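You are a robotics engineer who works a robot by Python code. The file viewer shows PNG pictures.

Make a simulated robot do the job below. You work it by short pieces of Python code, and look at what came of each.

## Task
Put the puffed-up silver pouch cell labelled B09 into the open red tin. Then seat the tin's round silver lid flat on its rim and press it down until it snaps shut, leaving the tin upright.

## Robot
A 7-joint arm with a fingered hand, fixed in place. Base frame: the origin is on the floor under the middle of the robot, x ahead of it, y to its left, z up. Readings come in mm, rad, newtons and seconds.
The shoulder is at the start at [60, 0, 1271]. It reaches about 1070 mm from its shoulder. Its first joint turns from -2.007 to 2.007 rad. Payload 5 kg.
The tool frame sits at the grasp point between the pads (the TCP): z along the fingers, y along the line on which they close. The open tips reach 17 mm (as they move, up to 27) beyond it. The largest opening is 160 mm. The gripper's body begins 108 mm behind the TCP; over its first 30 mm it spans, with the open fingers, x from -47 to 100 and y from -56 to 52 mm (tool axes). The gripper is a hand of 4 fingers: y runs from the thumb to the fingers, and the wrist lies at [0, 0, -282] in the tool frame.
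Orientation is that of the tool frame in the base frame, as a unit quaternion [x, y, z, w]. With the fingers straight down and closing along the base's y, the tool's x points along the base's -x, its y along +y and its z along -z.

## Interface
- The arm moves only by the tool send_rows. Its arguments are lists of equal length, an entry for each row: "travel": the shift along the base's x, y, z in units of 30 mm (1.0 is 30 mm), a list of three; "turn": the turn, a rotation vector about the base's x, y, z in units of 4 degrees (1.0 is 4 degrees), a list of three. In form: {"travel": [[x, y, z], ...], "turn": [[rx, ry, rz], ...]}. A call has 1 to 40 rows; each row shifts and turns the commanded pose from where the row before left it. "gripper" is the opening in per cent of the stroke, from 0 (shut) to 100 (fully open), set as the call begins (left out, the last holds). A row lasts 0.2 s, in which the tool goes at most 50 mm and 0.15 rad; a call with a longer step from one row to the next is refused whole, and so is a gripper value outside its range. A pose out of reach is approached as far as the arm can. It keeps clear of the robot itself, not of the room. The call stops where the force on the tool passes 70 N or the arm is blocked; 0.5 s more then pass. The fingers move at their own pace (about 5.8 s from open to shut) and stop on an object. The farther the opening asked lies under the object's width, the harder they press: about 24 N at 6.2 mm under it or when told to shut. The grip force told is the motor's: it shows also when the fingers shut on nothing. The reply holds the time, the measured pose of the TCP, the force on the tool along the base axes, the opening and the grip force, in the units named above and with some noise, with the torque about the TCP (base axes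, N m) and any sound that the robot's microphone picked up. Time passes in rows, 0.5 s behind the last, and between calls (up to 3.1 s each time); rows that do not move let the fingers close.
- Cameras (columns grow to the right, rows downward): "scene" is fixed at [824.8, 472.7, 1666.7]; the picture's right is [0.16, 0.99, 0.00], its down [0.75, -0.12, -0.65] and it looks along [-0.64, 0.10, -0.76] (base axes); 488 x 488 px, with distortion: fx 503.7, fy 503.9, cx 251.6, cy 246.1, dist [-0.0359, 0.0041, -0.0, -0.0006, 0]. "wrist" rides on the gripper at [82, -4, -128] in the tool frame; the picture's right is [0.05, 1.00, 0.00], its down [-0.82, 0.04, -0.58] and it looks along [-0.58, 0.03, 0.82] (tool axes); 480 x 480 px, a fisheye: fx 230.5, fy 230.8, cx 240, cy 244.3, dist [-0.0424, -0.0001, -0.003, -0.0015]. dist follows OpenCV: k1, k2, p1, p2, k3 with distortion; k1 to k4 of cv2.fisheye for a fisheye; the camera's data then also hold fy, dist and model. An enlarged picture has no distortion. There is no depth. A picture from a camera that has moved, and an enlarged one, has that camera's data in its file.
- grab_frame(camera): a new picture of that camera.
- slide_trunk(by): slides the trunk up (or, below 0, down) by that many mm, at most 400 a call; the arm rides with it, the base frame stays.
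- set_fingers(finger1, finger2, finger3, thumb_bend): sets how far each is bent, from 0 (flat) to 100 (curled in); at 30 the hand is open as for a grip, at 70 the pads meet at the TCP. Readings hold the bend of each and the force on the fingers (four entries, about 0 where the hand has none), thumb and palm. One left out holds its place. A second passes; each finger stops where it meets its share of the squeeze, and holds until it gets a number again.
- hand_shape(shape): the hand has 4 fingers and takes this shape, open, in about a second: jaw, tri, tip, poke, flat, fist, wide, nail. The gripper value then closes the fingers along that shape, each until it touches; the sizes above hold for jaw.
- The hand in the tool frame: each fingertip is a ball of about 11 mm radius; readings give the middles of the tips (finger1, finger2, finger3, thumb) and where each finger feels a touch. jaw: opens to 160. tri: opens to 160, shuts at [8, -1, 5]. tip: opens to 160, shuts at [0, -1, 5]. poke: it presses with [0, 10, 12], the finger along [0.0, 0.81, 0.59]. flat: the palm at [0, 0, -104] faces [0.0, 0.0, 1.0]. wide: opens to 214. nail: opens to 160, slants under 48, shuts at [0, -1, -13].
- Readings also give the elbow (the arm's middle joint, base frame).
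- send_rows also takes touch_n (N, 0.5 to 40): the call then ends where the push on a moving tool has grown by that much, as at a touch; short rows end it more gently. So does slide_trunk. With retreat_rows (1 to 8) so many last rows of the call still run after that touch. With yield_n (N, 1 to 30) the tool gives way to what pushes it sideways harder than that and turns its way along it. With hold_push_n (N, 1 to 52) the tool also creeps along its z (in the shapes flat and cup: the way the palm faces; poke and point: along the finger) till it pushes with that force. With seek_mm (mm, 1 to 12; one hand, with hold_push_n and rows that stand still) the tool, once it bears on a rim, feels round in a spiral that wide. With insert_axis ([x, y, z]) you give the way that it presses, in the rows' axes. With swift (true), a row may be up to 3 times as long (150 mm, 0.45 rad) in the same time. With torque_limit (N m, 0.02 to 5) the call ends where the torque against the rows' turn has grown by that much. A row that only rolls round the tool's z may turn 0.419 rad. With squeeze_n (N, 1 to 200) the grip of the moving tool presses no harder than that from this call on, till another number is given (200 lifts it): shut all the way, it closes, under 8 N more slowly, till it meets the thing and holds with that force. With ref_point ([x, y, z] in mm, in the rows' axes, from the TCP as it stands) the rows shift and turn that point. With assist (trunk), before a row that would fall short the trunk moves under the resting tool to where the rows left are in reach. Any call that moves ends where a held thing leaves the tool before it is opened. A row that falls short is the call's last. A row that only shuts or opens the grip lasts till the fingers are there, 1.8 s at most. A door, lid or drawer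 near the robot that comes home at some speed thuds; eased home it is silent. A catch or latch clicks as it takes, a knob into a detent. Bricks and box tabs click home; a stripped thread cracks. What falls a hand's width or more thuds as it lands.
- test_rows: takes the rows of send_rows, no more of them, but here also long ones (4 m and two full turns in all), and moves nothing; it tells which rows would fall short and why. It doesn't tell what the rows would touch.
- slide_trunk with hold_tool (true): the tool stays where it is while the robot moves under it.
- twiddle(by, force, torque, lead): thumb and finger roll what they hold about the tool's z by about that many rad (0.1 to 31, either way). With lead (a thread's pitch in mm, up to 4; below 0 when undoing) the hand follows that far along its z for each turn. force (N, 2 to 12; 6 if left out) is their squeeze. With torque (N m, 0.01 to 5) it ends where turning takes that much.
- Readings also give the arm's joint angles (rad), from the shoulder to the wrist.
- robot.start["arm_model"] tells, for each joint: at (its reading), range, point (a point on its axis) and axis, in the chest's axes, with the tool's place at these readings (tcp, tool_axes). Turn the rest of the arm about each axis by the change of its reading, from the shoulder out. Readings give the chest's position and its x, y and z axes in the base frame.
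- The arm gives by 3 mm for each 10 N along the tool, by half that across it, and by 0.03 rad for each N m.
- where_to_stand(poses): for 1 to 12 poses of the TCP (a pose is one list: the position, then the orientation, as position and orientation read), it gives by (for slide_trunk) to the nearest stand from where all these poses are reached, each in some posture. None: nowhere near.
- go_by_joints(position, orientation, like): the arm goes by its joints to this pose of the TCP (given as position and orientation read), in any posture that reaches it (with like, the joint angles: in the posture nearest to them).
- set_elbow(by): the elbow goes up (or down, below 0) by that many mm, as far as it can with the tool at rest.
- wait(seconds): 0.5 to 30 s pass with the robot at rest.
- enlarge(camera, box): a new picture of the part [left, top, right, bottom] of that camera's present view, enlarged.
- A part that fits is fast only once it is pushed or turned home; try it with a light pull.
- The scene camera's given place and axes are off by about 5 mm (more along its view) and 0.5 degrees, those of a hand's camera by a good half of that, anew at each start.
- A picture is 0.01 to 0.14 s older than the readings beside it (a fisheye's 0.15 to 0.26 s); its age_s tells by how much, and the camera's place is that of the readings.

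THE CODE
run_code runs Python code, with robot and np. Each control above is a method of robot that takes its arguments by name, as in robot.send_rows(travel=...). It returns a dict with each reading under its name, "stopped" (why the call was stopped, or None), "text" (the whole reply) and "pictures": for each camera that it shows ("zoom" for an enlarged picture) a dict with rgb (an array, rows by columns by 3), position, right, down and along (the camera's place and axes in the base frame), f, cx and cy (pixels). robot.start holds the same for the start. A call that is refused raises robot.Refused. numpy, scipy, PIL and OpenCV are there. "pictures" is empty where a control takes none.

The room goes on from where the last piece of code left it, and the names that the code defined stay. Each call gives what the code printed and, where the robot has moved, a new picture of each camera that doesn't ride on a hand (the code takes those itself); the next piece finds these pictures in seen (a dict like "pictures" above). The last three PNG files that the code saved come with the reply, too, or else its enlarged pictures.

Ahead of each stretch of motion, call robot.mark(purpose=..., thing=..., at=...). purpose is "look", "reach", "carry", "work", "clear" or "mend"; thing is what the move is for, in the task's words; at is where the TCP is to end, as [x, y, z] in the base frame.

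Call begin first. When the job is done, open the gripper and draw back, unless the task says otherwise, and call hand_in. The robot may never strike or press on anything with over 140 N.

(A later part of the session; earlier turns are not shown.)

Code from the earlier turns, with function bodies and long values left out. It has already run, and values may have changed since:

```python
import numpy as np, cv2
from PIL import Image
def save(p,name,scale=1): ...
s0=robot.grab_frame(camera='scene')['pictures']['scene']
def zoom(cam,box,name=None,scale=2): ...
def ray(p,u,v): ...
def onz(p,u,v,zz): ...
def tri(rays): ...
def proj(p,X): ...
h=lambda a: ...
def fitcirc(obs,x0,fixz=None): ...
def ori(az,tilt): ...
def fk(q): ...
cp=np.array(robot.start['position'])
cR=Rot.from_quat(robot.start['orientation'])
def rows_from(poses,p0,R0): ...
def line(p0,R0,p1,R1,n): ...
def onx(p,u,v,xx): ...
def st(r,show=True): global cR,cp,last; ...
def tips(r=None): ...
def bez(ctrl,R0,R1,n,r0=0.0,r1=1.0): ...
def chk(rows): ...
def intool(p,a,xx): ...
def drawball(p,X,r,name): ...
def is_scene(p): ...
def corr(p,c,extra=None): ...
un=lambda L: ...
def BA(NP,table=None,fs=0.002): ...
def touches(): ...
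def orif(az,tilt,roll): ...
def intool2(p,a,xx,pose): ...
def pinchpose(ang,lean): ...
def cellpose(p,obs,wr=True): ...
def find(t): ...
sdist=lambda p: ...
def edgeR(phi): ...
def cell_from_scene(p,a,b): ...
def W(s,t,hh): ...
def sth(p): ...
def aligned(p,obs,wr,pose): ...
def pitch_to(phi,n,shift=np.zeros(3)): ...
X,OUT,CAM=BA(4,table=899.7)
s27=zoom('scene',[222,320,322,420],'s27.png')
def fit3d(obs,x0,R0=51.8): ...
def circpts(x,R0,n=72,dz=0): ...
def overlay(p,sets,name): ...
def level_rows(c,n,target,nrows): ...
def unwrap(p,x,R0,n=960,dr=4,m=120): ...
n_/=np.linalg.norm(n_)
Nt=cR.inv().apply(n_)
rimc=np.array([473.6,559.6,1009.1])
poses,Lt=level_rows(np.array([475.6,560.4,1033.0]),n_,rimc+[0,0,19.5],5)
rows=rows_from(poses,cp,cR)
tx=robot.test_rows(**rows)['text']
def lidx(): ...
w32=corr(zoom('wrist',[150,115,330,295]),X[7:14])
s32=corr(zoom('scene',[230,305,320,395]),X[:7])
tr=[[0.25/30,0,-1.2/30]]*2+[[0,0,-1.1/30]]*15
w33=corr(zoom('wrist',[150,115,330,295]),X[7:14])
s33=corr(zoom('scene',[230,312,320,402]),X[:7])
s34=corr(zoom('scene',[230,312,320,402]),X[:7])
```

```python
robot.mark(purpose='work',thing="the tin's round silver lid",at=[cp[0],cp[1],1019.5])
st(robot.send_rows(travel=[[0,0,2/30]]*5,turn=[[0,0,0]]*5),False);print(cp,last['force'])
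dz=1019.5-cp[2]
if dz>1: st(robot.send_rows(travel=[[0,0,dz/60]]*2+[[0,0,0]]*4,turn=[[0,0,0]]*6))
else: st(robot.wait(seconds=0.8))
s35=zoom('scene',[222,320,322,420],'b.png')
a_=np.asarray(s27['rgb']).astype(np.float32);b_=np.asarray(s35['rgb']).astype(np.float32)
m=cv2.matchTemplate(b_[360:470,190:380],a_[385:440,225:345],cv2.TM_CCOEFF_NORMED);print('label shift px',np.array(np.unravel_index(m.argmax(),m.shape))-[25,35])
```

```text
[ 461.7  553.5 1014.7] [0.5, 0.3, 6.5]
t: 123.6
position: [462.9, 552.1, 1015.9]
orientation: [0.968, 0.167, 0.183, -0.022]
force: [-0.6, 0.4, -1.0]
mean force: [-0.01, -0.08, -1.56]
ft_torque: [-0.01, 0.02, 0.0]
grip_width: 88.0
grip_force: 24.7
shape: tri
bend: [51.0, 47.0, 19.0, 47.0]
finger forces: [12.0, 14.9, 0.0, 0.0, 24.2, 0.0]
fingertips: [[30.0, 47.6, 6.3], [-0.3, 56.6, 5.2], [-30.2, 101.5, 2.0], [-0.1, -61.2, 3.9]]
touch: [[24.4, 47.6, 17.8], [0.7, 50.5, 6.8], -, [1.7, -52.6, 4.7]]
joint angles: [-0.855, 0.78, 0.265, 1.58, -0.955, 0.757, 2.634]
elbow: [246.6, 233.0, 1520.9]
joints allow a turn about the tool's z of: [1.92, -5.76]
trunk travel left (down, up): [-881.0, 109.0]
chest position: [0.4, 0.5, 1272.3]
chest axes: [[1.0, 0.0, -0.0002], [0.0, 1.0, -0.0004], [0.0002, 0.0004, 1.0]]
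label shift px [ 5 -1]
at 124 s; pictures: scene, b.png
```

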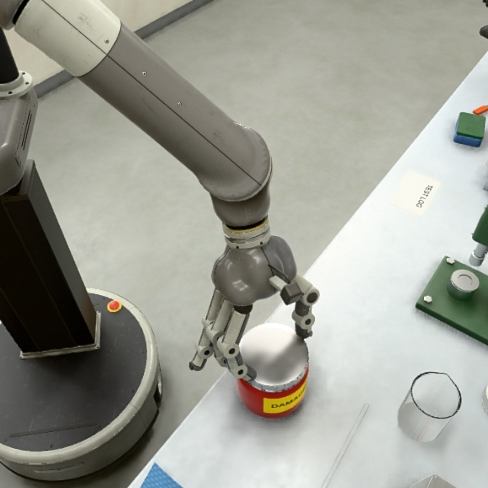

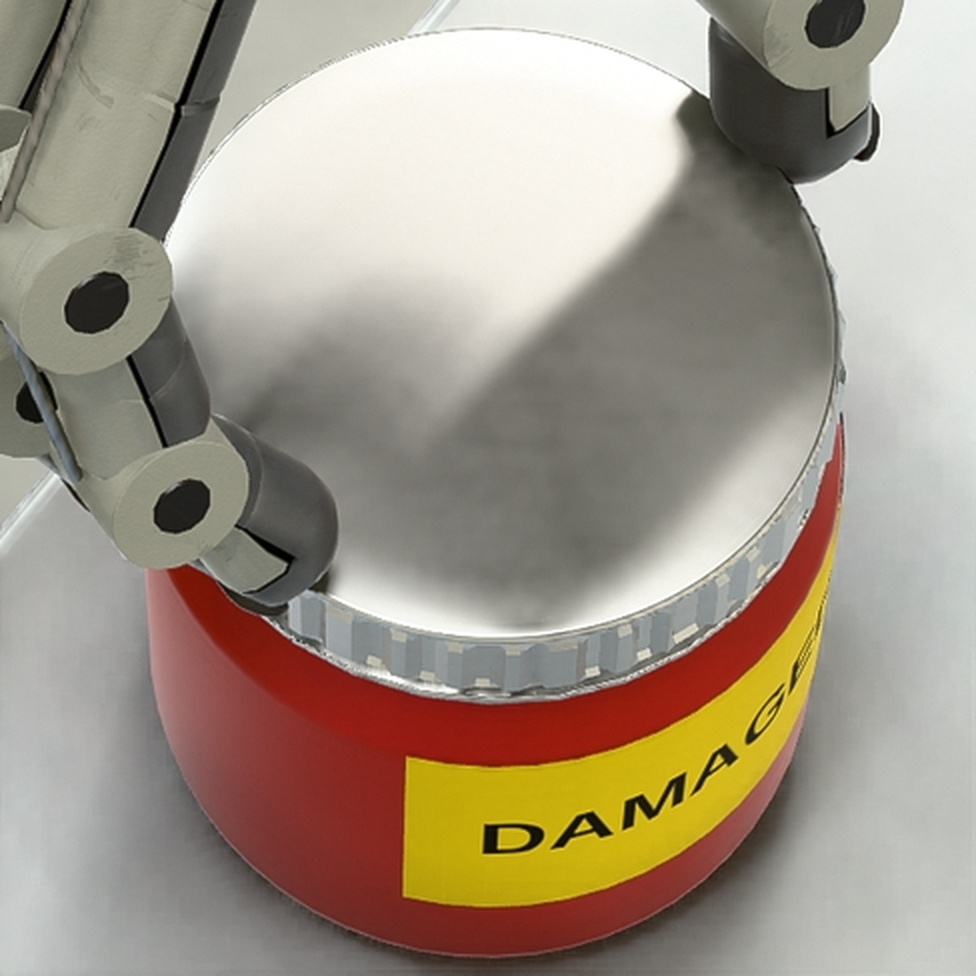

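```python
st(robot.send_rows(travel=[[0,0,-0.6/30]]*6,turn=[[0,0,0]]*6,touch_n=2),False);print(cp,last['force'],last['stopped'])
end=cp+[-90,-90,150]
robot.mark(purpose='clear',thing="the tin's round silver lid",at=end.tolist())
poses=[(cp,cR)]*6+bez([cp,cp+[-5,0,90],end],cR,cR,12)
rows=rows_from(poses,cp,cR);tx=robot.test_rows(**rows)['text'];assert 'every row is in reach' in tx,tx
st(robot.send_rows(**rows,gripper=100))
zoom('scene',[222,320,322,420],'b.png')
wf=robot.grab_frame(camera='wrist')['pictures']['wrist'];u2,v2=proj(corr(wf,X[7:14]),[474,560,980])[0]
zoom('wrist',[int(u2-55),int(v2-55),int(u2+55),int(v2+55)],'a.png')
sf=robot.grab_frame(camera='scene')['pictures']['scene']
Image.fromarray(np.hstack([np.asarray(s0['rgb']),np.asarray(sf['rgb'])]).astype(np.uint8)).save('c.png')
```

```text
[ 461.3  553.2 1015.2] [0.8, 0.7, 1.0] stopped in row 4: the force on the tool changed by as much as was asked; the commanded pose now lies on the row's line, as far along as the tool got
t: 130.1
position: [371.0, 461.8, 1164.8]
orientation: [0.968, 0.167, 0.185, -0.022]
force: [-0.4, -0.1, -0.2]
ft_torque: [-0.03, 0.0, -0.01]
grip_width: 160.1
grip_force: 0.1
shape: tri
bend: [30.0, 30.0, 1.0, 30.0]
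finger forces: [0.0, 0.1, 0.0, 0.0, 0.0, 0.0]
fingertips: [[29.6, 89.8, 7.7], [0.1, 90.8, 5.4], [-28.8, 125.6, -15.3], [1.1, -92.7, 3.4]]
joint angles: [-0.806, 0.295, 0.353, 1.939, -0.798, 0.873, 2.52]
elbow: [152.6, 116.0, 1632.4]
joints allow a turn about the tool's z of: [0.524, -5.76]
trunk travel left (down, up): [-881.0, 109.0]
chest position: [0.2, 0.2, 1272.3]
chest axes: [[1.0, 0.0, 0.0], [0.0, 1.0, -0.0001], [0.0, 0.0001, 1.0]]
at 130 s; pictures: scene, b.png, a.png, c.png
```

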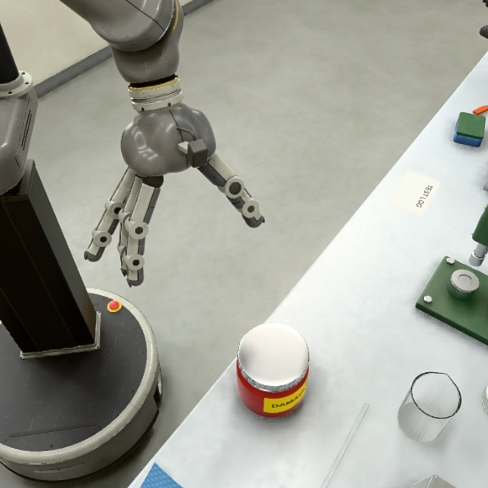

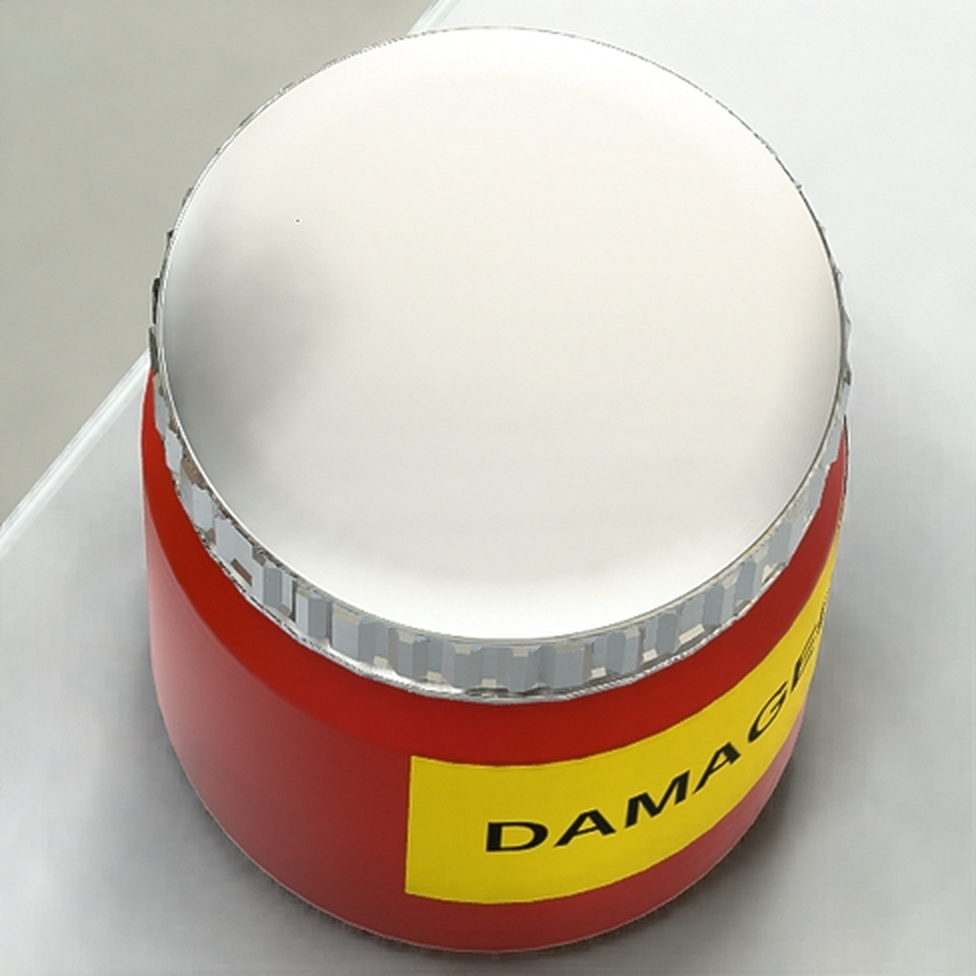

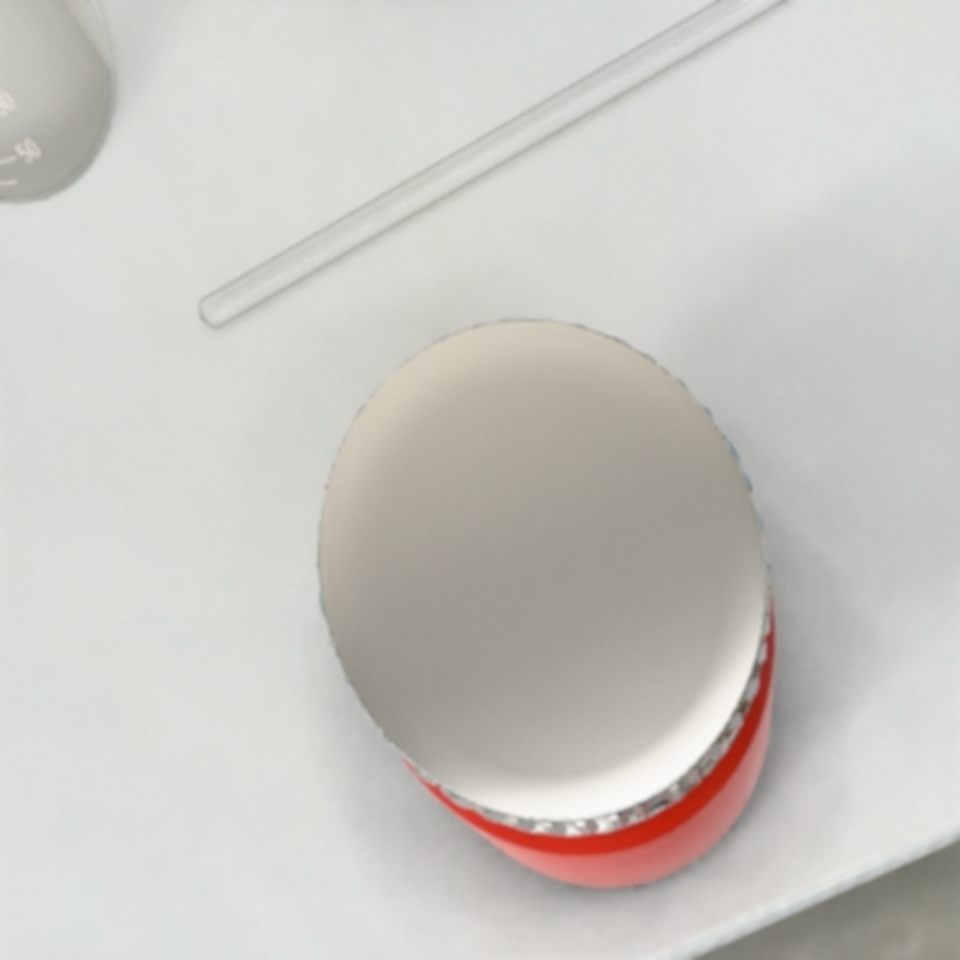

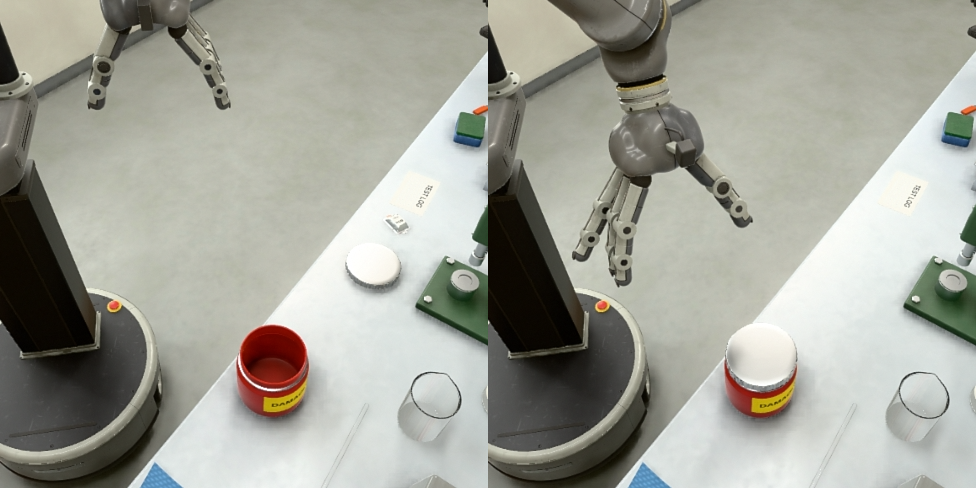

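Request:
hand_in()

```text
Handed in.
```

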